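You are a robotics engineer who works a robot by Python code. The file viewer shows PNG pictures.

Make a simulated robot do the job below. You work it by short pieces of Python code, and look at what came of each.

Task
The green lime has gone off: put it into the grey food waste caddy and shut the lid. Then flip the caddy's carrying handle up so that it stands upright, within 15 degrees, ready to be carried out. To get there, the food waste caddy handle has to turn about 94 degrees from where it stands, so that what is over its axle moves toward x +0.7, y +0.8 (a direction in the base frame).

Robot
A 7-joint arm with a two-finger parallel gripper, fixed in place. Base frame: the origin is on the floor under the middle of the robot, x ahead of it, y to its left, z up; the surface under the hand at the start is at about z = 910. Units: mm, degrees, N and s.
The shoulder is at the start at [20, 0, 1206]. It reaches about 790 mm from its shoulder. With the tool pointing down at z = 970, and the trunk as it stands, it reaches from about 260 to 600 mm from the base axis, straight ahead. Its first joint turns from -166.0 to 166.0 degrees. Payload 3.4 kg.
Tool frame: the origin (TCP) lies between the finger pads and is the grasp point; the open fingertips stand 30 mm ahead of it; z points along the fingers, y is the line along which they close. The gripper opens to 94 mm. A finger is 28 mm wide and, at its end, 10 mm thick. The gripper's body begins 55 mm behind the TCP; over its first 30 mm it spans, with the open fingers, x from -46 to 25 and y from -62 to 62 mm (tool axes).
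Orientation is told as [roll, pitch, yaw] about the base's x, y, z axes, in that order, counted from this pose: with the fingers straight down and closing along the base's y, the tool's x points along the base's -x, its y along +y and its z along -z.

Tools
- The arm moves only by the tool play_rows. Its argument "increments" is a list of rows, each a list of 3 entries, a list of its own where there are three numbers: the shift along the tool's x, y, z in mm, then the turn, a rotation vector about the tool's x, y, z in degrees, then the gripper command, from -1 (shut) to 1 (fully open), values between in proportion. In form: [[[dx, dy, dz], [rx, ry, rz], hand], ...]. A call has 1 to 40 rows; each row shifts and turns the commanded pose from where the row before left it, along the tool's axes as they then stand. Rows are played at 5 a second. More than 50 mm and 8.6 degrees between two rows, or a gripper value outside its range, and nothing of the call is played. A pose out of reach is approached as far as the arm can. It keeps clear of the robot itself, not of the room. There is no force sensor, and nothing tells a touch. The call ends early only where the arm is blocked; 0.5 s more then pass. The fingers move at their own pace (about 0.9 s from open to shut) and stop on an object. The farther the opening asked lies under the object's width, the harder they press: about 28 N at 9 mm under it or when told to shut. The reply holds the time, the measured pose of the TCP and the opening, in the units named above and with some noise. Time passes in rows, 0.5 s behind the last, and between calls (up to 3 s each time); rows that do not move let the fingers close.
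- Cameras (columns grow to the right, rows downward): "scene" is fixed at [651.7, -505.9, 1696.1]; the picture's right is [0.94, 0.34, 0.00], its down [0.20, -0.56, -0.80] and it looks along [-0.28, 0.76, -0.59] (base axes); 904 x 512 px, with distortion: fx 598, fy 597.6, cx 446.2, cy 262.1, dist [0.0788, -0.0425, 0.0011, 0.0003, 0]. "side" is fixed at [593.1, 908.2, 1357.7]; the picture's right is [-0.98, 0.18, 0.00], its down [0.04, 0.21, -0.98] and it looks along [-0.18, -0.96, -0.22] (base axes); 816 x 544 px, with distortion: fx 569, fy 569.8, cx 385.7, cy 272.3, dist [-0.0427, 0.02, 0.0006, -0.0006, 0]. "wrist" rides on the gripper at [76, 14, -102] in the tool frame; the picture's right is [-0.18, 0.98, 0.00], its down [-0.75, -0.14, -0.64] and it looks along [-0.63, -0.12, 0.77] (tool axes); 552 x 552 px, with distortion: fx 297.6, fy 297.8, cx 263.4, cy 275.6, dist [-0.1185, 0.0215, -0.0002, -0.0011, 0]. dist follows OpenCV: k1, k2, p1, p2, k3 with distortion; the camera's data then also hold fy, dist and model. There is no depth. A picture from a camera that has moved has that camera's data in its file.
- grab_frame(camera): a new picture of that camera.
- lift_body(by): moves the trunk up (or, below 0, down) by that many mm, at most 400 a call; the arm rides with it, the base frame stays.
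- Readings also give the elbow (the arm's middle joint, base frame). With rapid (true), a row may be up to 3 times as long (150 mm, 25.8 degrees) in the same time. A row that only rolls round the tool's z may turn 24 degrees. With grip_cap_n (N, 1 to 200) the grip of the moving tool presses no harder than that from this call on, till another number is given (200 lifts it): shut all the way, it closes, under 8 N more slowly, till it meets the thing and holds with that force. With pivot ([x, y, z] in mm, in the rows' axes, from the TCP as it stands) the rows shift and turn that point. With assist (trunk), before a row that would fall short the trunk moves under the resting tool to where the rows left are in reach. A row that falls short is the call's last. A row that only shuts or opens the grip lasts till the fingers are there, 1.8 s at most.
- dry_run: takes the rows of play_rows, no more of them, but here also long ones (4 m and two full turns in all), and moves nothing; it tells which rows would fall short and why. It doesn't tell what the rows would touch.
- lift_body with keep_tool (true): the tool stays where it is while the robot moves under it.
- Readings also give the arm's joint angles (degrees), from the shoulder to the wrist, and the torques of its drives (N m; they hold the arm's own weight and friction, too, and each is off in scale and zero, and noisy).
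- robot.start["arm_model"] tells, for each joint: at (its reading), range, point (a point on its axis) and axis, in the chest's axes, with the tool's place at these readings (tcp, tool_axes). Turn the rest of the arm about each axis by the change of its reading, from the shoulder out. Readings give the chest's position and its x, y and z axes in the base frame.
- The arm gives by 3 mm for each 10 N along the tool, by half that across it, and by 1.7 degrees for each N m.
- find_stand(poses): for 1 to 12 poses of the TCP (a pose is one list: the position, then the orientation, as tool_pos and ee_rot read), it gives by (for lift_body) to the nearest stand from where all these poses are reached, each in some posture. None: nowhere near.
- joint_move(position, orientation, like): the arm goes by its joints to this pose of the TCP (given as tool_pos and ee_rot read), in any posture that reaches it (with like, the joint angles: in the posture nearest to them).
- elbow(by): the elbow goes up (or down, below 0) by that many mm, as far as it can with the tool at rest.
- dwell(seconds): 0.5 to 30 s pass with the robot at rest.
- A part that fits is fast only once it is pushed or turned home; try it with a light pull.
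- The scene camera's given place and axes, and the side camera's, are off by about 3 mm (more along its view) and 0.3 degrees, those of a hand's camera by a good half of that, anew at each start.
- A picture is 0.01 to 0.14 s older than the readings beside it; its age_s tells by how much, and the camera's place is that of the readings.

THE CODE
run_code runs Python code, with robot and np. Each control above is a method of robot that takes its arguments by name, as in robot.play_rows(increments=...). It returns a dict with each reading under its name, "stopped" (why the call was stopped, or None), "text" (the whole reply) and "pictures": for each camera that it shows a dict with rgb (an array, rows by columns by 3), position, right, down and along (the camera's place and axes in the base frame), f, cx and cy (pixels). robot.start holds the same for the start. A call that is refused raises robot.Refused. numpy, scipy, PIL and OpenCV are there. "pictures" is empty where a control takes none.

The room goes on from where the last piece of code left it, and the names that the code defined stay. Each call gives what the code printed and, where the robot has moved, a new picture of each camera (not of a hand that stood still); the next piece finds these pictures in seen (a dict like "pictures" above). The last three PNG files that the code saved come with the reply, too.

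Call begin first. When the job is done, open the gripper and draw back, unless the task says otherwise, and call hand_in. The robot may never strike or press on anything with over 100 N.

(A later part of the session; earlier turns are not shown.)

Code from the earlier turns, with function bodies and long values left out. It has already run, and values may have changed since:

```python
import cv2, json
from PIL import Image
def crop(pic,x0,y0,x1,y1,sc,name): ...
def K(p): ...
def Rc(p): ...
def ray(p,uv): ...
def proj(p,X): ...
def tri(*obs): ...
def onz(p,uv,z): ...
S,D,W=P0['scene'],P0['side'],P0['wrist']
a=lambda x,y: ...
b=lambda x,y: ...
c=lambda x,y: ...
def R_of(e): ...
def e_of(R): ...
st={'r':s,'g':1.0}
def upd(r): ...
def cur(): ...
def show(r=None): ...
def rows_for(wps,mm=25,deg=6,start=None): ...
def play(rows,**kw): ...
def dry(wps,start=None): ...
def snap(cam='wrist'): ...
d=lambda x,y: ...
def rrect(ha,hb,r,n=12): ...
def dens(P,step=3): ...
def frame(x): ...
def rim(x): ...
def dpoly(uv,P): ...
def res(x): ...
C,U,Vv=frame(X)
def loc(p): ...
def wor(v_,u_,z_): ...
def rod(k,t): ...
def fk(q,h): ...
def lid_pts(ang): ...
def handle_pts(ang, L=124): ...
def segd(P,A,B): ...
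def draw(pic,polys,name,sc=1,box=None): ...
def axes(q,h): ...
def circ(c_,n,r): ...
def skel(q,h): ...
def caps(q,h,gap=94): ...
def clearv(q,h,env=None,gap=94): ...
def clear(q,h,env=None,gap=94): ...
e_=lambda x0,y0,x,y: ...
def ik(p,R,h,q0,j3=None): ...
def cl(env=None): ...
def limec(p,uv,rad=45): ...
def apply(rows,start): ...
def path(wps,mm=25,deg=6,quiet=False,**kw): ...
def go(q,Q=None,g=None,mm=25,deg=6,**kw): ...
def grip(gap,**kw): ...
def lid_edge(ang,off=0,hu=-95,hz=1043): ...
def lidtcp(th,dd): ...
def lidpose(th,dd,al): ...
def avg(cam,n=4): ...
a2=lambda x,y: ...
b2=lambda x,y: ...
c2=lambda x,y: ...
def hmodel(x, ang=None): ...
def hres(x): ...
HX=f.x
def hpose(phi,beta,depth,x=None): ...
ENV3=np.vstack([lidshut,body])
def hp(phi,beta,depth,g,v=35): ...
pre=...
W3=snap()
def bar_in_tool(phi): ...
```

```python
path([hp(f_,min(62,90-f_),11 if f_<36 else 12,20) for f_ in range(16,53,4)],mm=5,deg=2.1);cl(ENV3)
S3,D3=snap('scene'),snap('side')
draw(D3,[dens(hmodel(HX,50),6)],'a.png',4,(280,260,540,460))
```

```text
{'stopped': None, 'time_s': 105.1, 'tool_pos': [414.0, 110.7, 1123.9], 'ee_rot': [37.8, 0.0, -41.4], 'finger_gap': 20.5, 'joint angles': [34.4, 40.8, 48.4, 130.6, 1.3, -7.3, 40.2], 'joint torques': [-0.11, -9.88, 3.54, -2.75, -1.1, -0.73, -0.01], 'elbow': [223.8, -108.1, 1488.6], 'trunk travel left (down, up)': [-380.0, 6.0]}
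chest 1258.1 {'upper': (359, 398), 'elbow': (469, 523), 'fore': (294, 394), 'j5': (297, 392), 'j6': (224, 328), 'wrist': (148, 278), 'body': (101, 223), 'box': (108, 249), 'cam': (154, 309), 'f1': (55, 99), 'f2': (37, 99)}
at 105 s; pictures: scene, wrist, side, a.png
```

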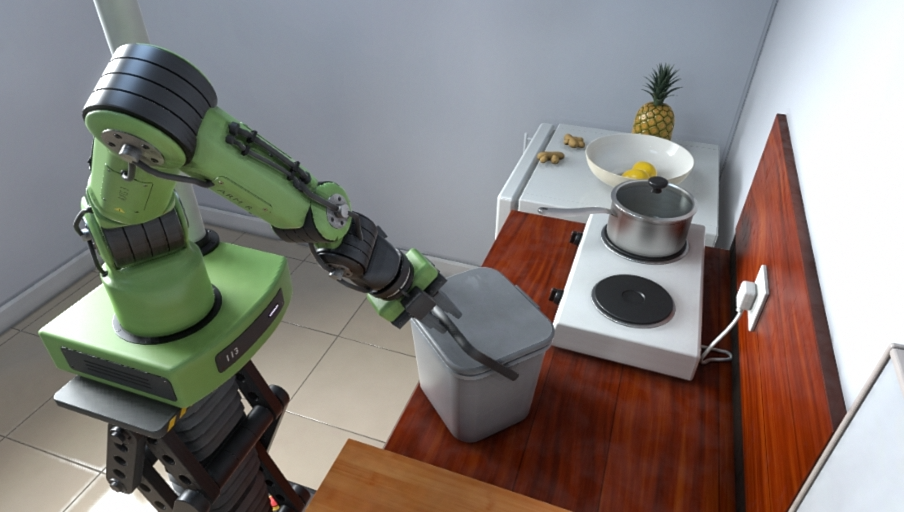

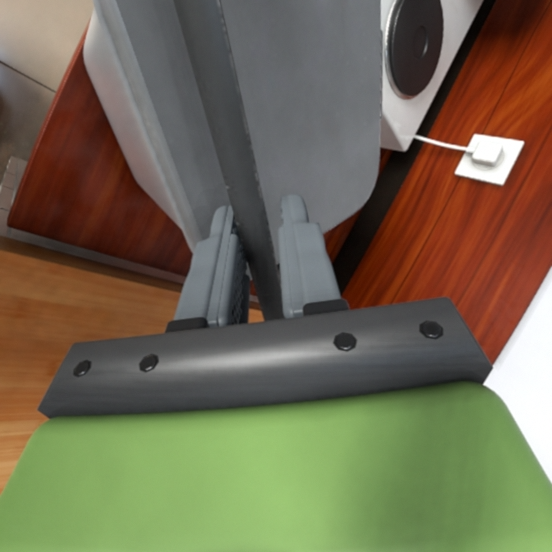

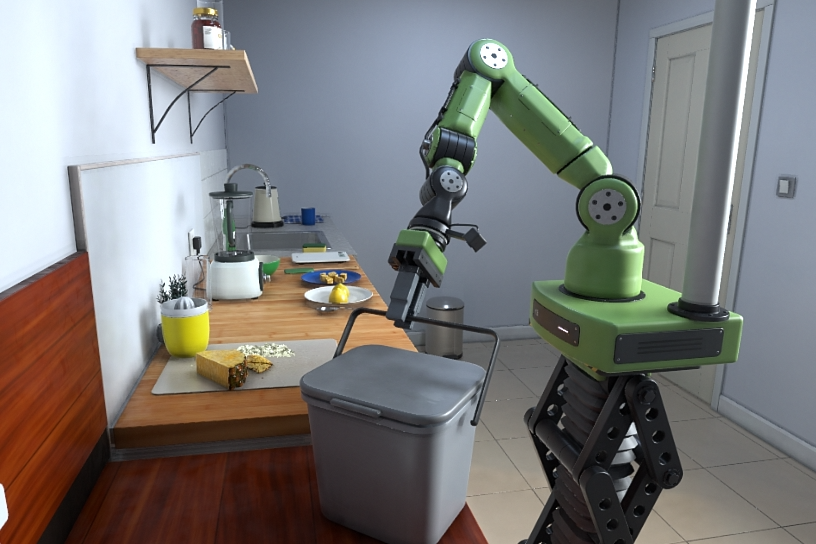

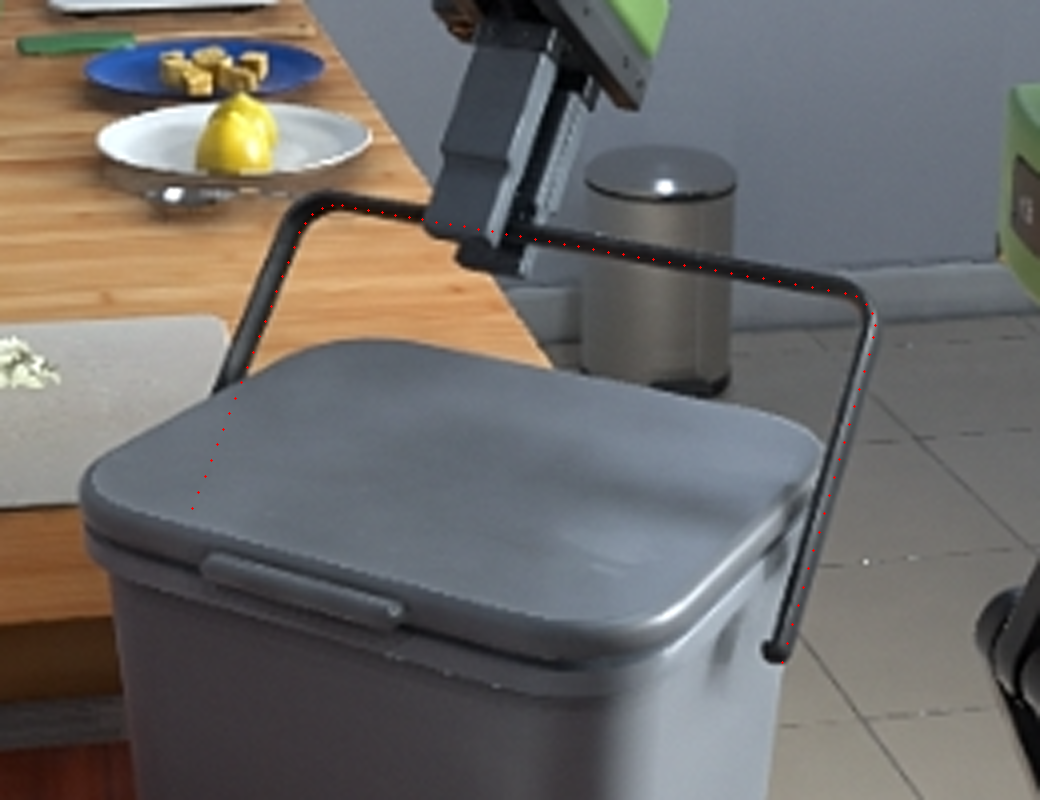

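```python
path([hp(f_,90-f_,12,20) for f_ in (56,60,64,68,72,76,80,84,88,91)],mm=5,deg=2.1);cl(ENV3)
S3,D3=snap('scene'),snap('side')
draw(D3,[dens(hmodel(HX,90),6)],'a.png',4,(280,260,540,460))
draw(S3,[dens(hmodel(HX,90),6)],'b.png',5,(390,220,580,450))
```

```text
{'stopped': None, 'time_s': 109.9, 'tool_pos': [471.9, 175.9, 1153.5], 'ee_rot': [-1.4, -0.3, -41.3], 'finger_gap': 20.5, 'joint angles': [-12.5, 47.8, 27.3, 73.7, 39.3, 56.5, 38.9], 'joint torques': [-0.5, -15.62, 1.52, -4.7, 0.07, -0.12, 0.02], 'elbow': [267.7, 70.2, 1454.4], 'trunk travel left (down, up)': [-380.0, 6.0]}
chest 1260.5 {'upper': (332, 400), 'elbow': (366, 490), 'fore': (309, 481), 'j5': (295, 468), 'j6': (272, 439), 'wrist': (193, 372), 'body': (151, 323), 'box': (150, 326), 'cam': (193, 394), 'f1': (75, 99), 'f2': (75, 99)}
at 110 s; pictures: scene, wrist, side, a.png, b.png
```

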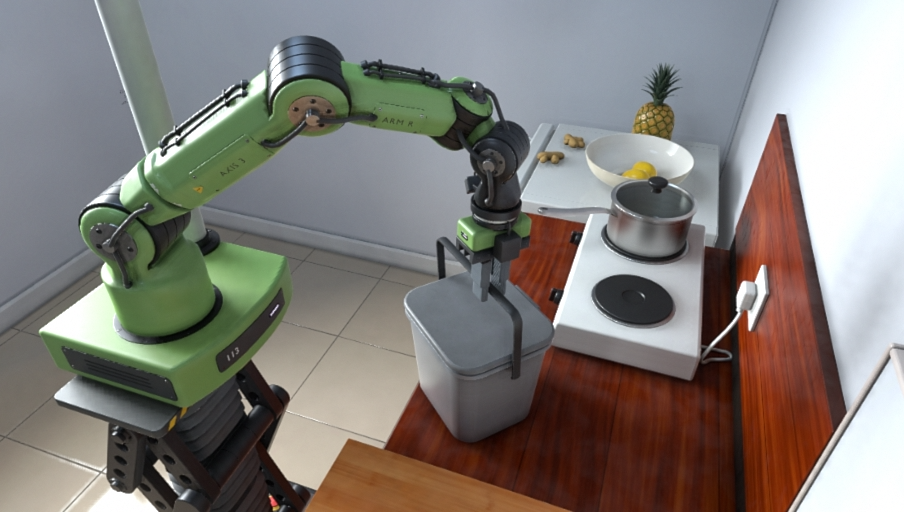

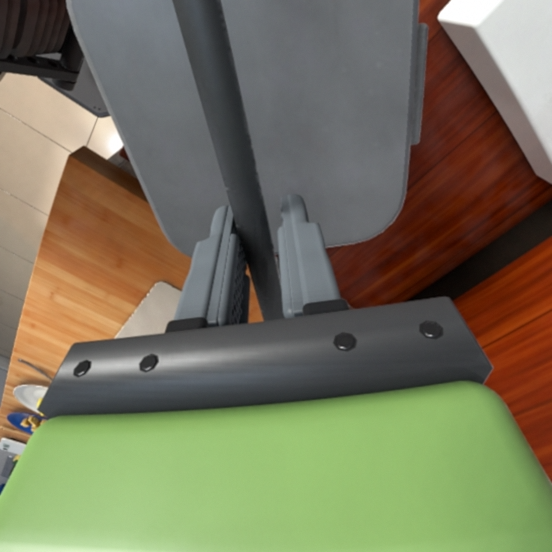

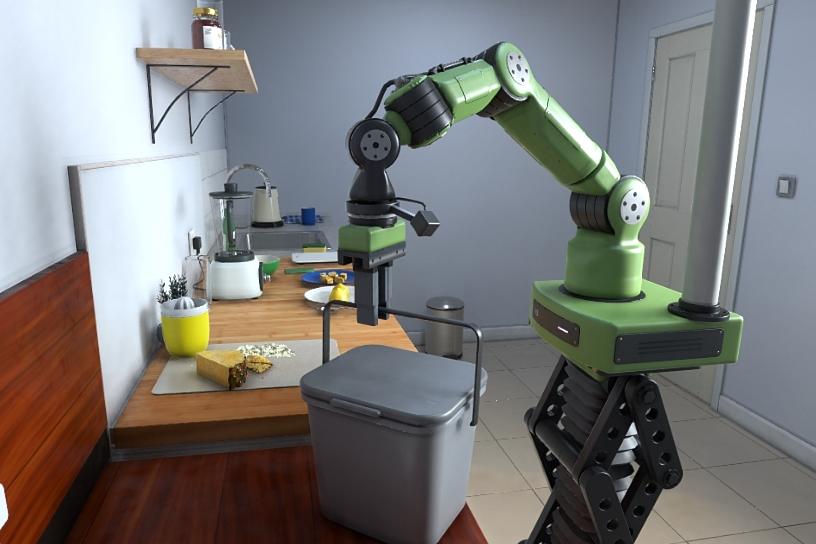

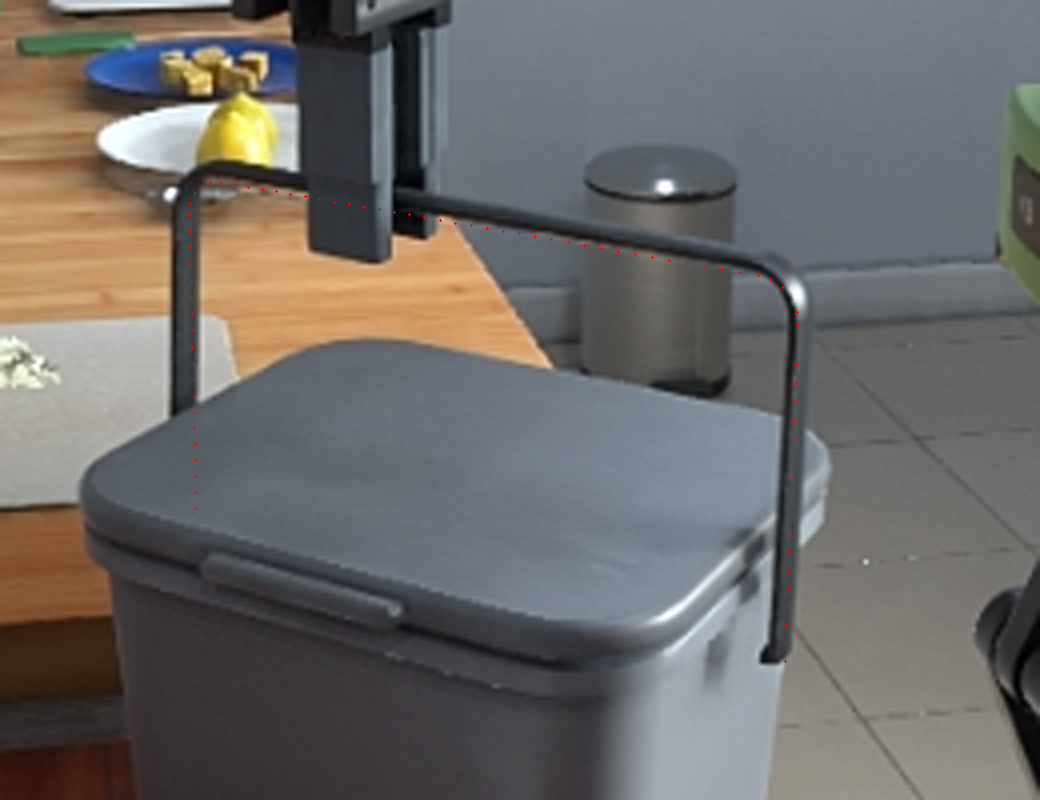

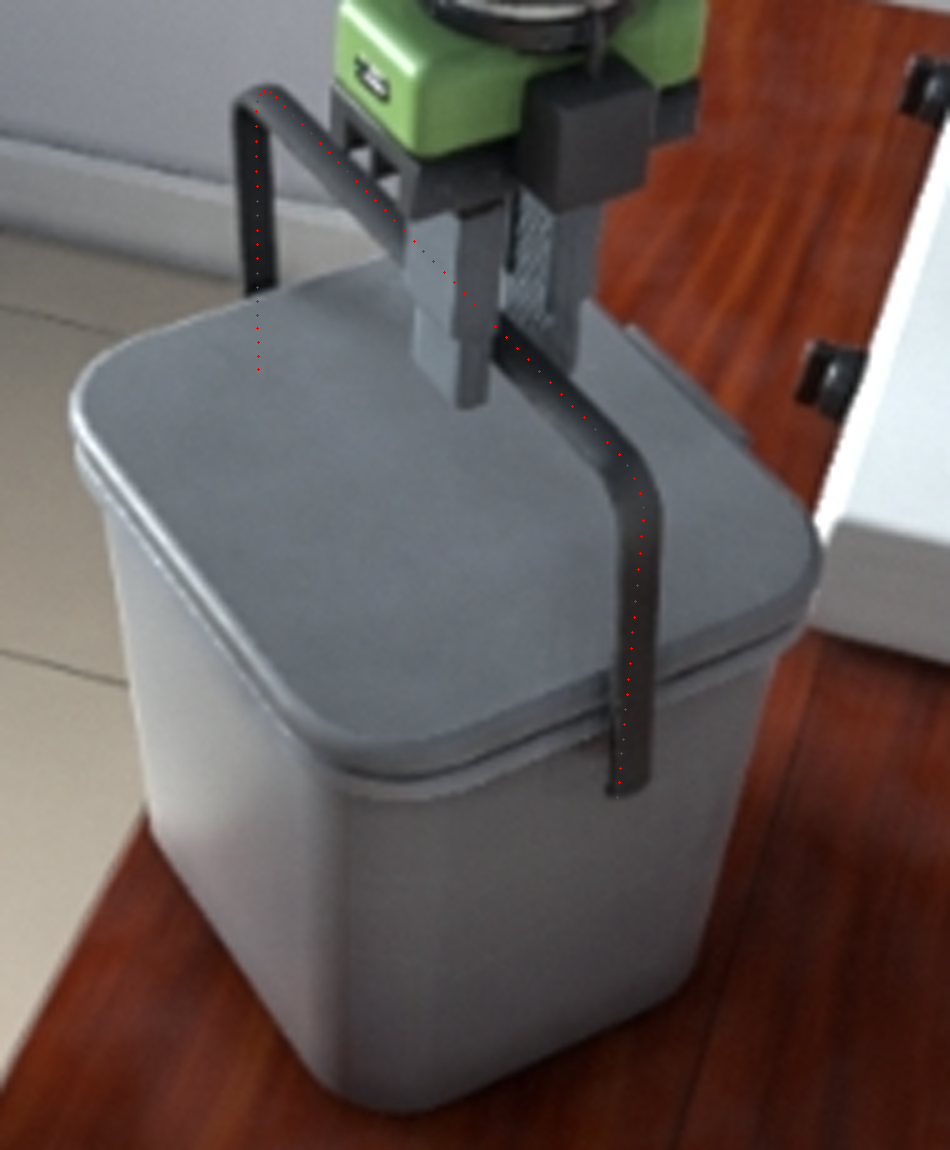

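```python
grip(44)
upd(robot.dwell(seconds=3))
W4=snap();draw(W4,[dens(hmodel(HX,90),6)],'a.png',2)
```

```text
{'stopped': None, 'time_s': 110.9, 'tool_pos': [472.4, 175.6, 1153.8], 'ee_rot': [-1.5, -0.3, -41.3], 'finger_gap': 43.4, 'joint angles': [-12.6, 47.9, 27.1, 73.4, 39.4, 56.8, 38.8], 'joint torques': [-0.04, -15.7, 1.61, -4.56, 0.07, -0.12, 0.03], 'elbow': [269.4, 71.6, 1453.6], 'trunk travel left (down, up)': [-380.0, 6.0]}
at 114 s; pictures: scene, wrist, side, a.png
```

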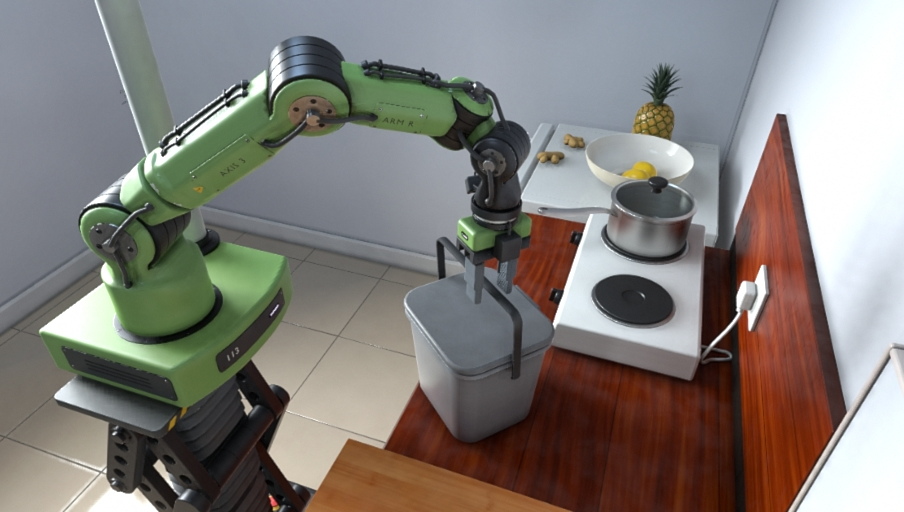

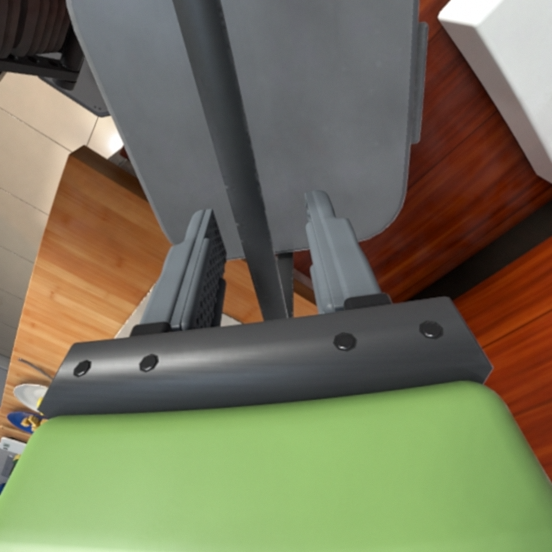

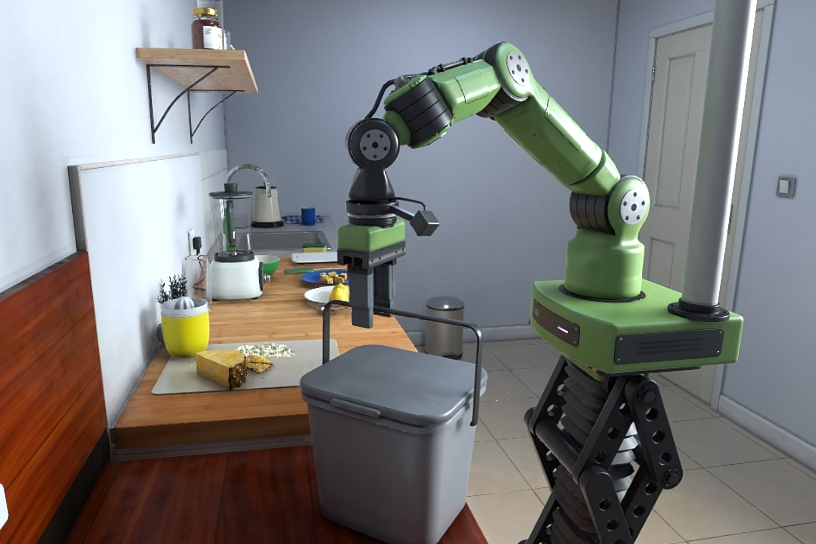

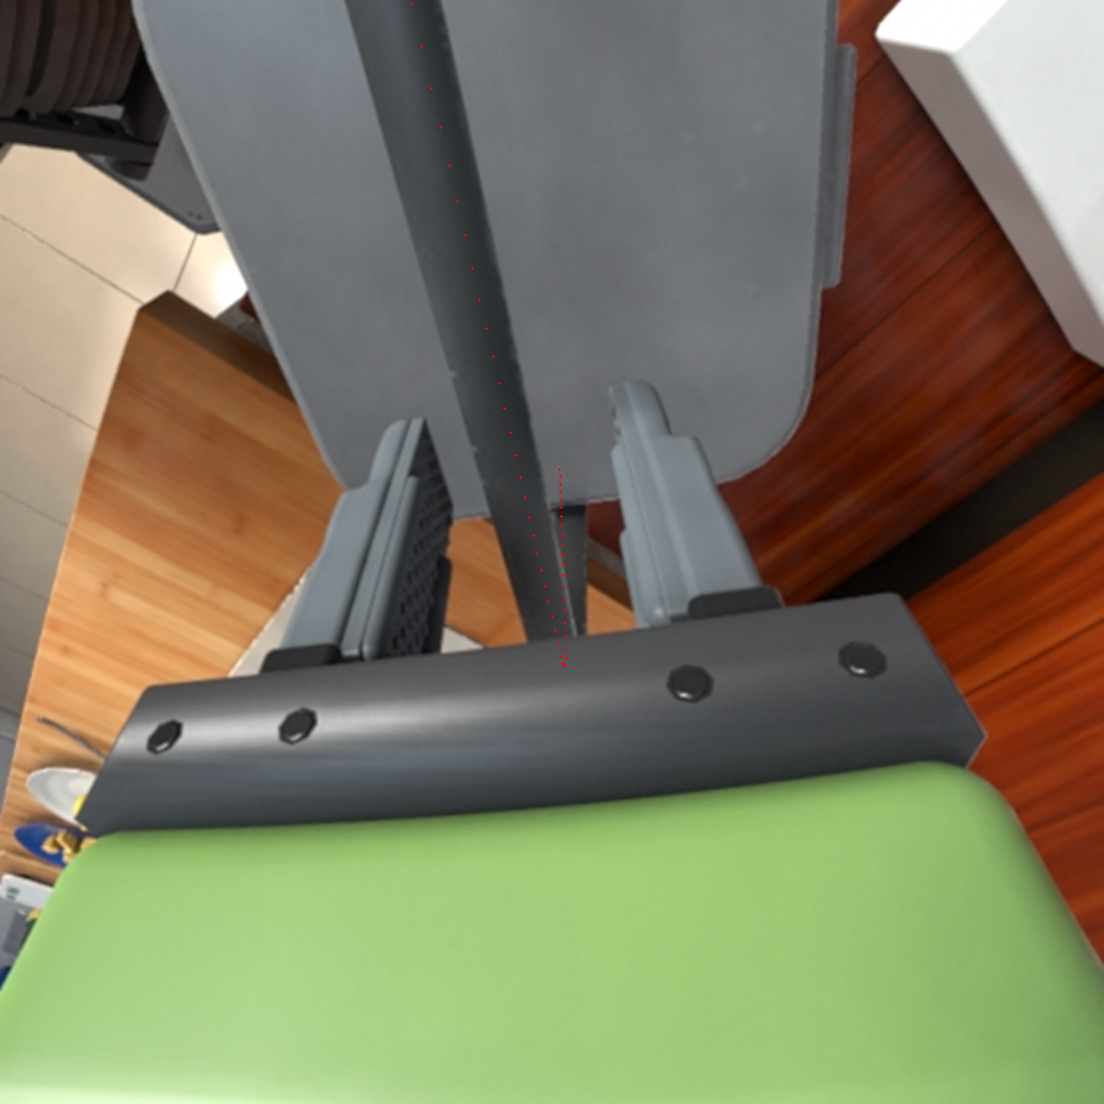

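```python
grip(94)
p,R=st['cmd']
path([(p+[0,0,90],R,1),(np.array([400,20,1310.]),R_of([0,0,-20]),1),(np.array([340,-110,1335.]),R_of([0,0,0]),1)],mm=18,deg=5)
upd(robot.dwell(seconds=10))
S5,D5=avg('scene'),avg('side')
draw(D5,[dens(hmodel(HX,90),6)],'a.png',4,(280,260,540,544))
draw(S5,[dens(hmodel(HX,90),6)],'b.png',5,(390,220,580,450))
def dif(A,B): 
    A=cv2.cvtColor(A['rgb'],cv2.COLOR_RGB2GRAY);B=cv2.cvtColor(B['rgb'],cv2.COLOR_RGB2GRAY);return np.dstack([A,B,B])
o=np.zeros((1056,904,3),np.uint8);o[:512]=dif(S,S5);o[512:,:816]=dif(D,D5);Image.fromarray(o).save('c.png')
```

```text
{'stopped': None, 'time_s': 115.1, 'tool_pos': [472.4, 175.9, 1153.7], 'ee_rot': [-1.5, -0.2, -41.3], 'finger_gap': 93.6, 'joint angles': [-12.9, 48.0, 26.8, 73.2, 39.5, 57.1, 38.7], 'joint torques': [-0.04, -15.59, 1.45, -4.88, 0.05, -0.14, 0.01], 'elbow': [271.1, 75.8, 1456.3], 'trunk travel left (down, up)': [-380.0, 6.0]}
{'stopped': None, 'time_s': 120.6, 'tool_pos': [343.0, -111.3, 1336.5], 'ee_rot': [-0.2, 0.1, -0.2], 'finger_gap': 93.6, 'joint angles': [26.8, 8.7, 10.5, 95.7, 6.7, 75.5, -22.7], 'joint torques': [-0.6, -8.32, -0.28, -5.22, 0.09, -0.09, -0.04], 'elbow': [99.5, -30.4, 1571.8], 'trunk travel left (down, up)': [-380.0, 6.0]}
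at 131 s; pictures: scene, wrist, side, a.png, b.png, c.png
```

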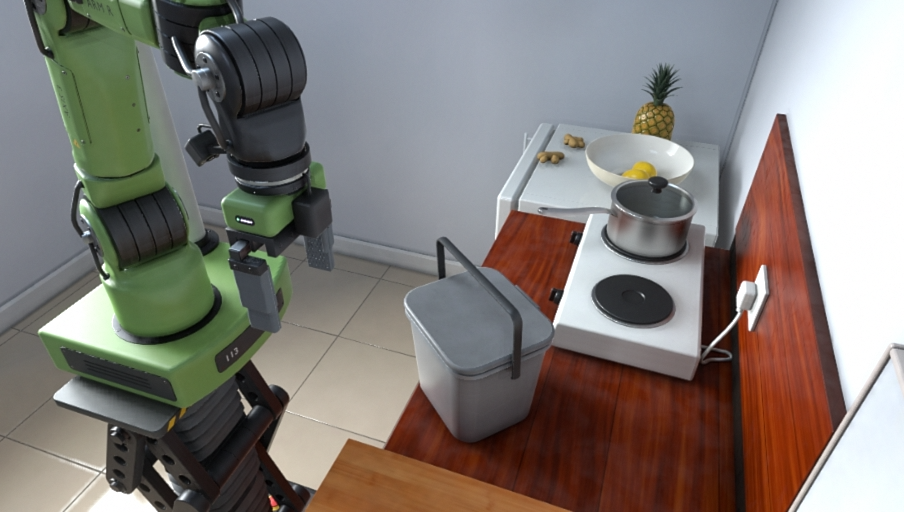

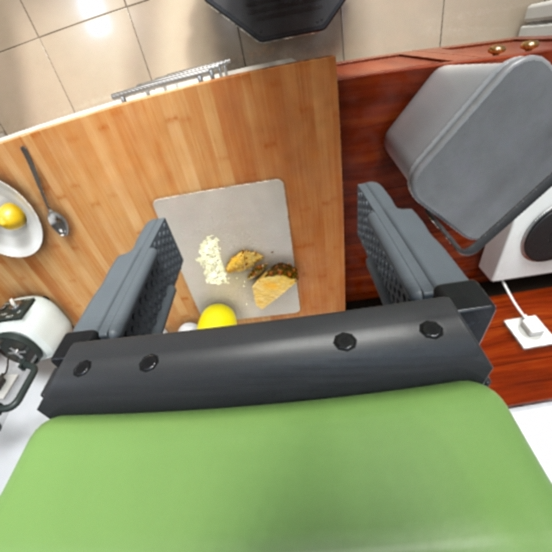

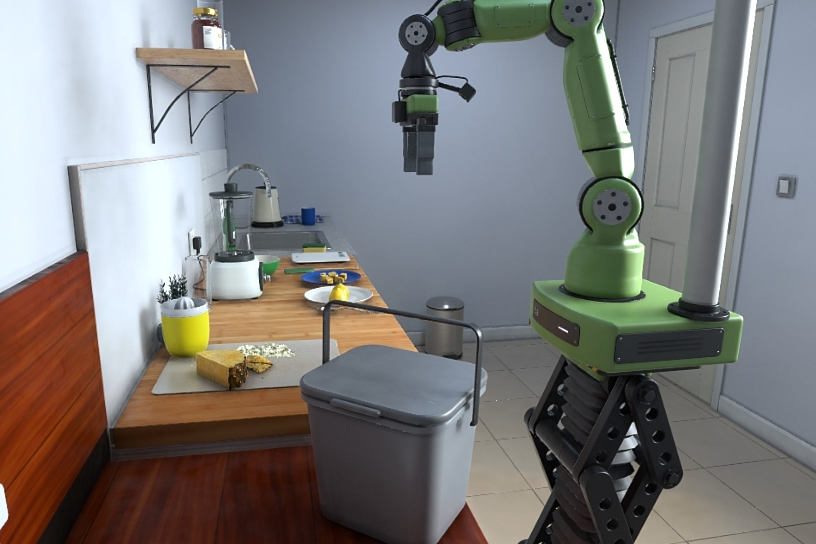

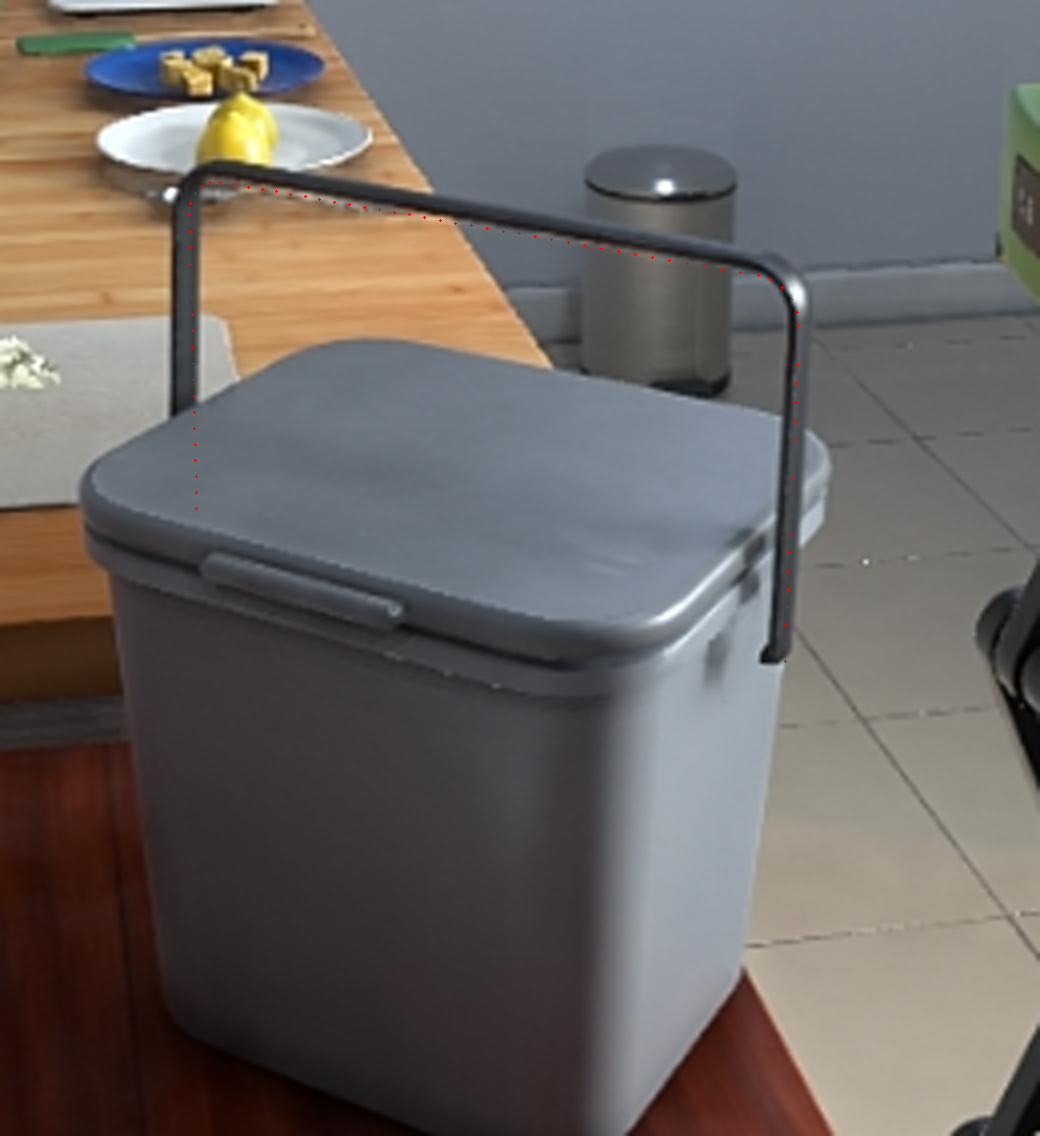

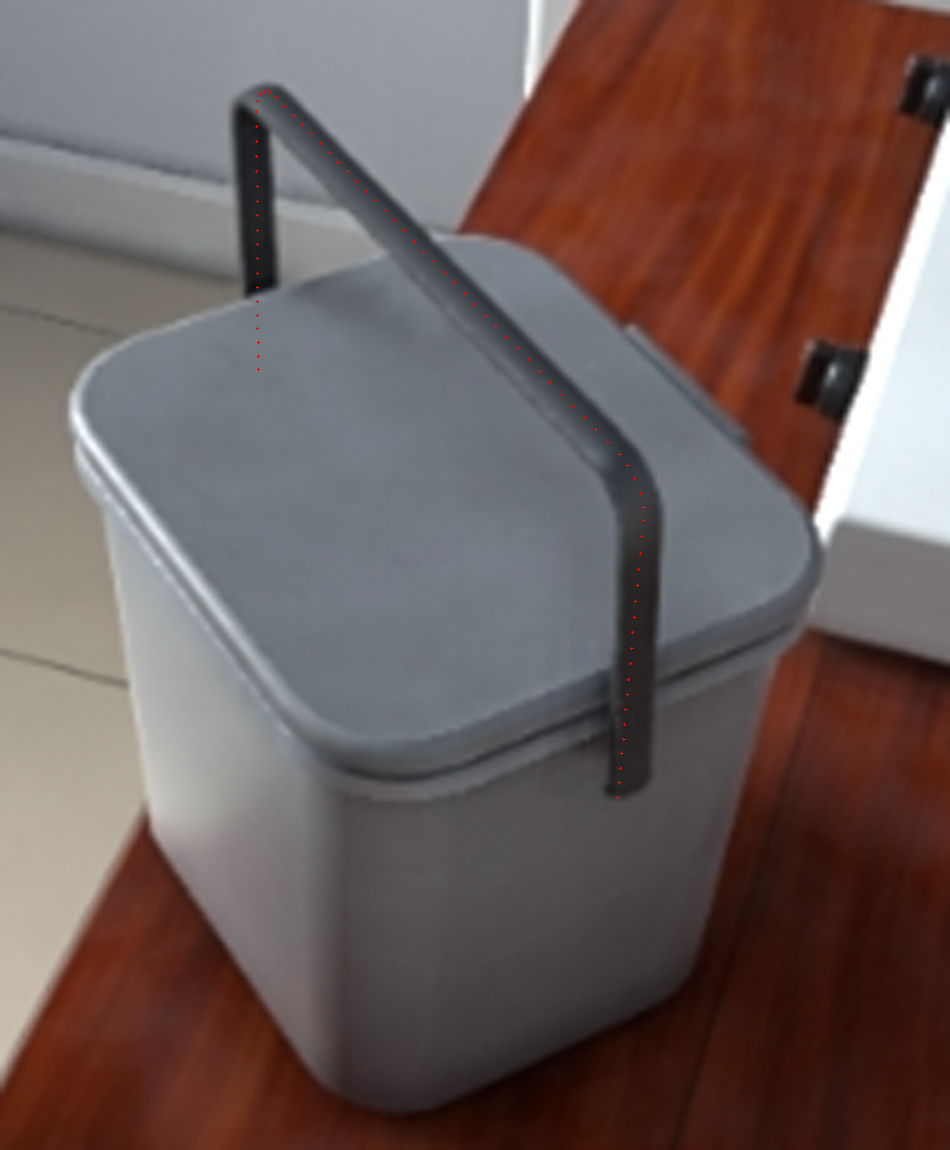

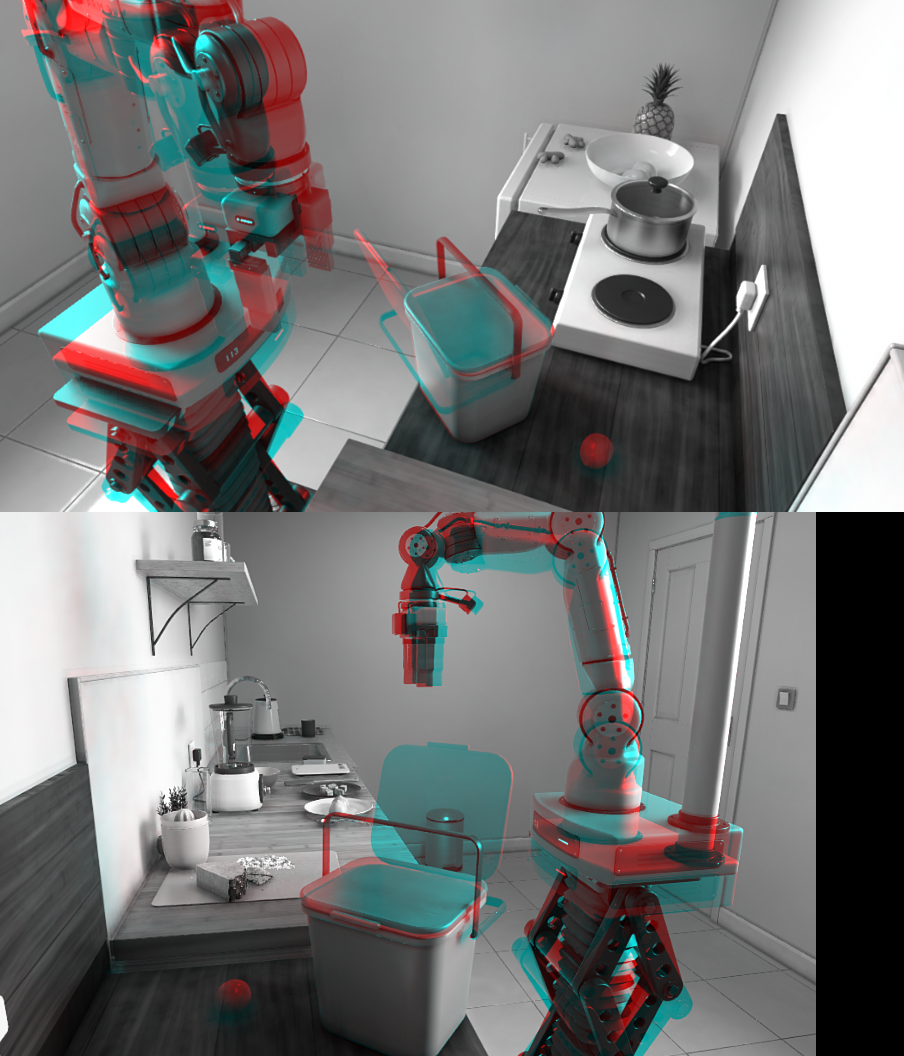

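Request:
hand_in()

```text
Handed in.
```

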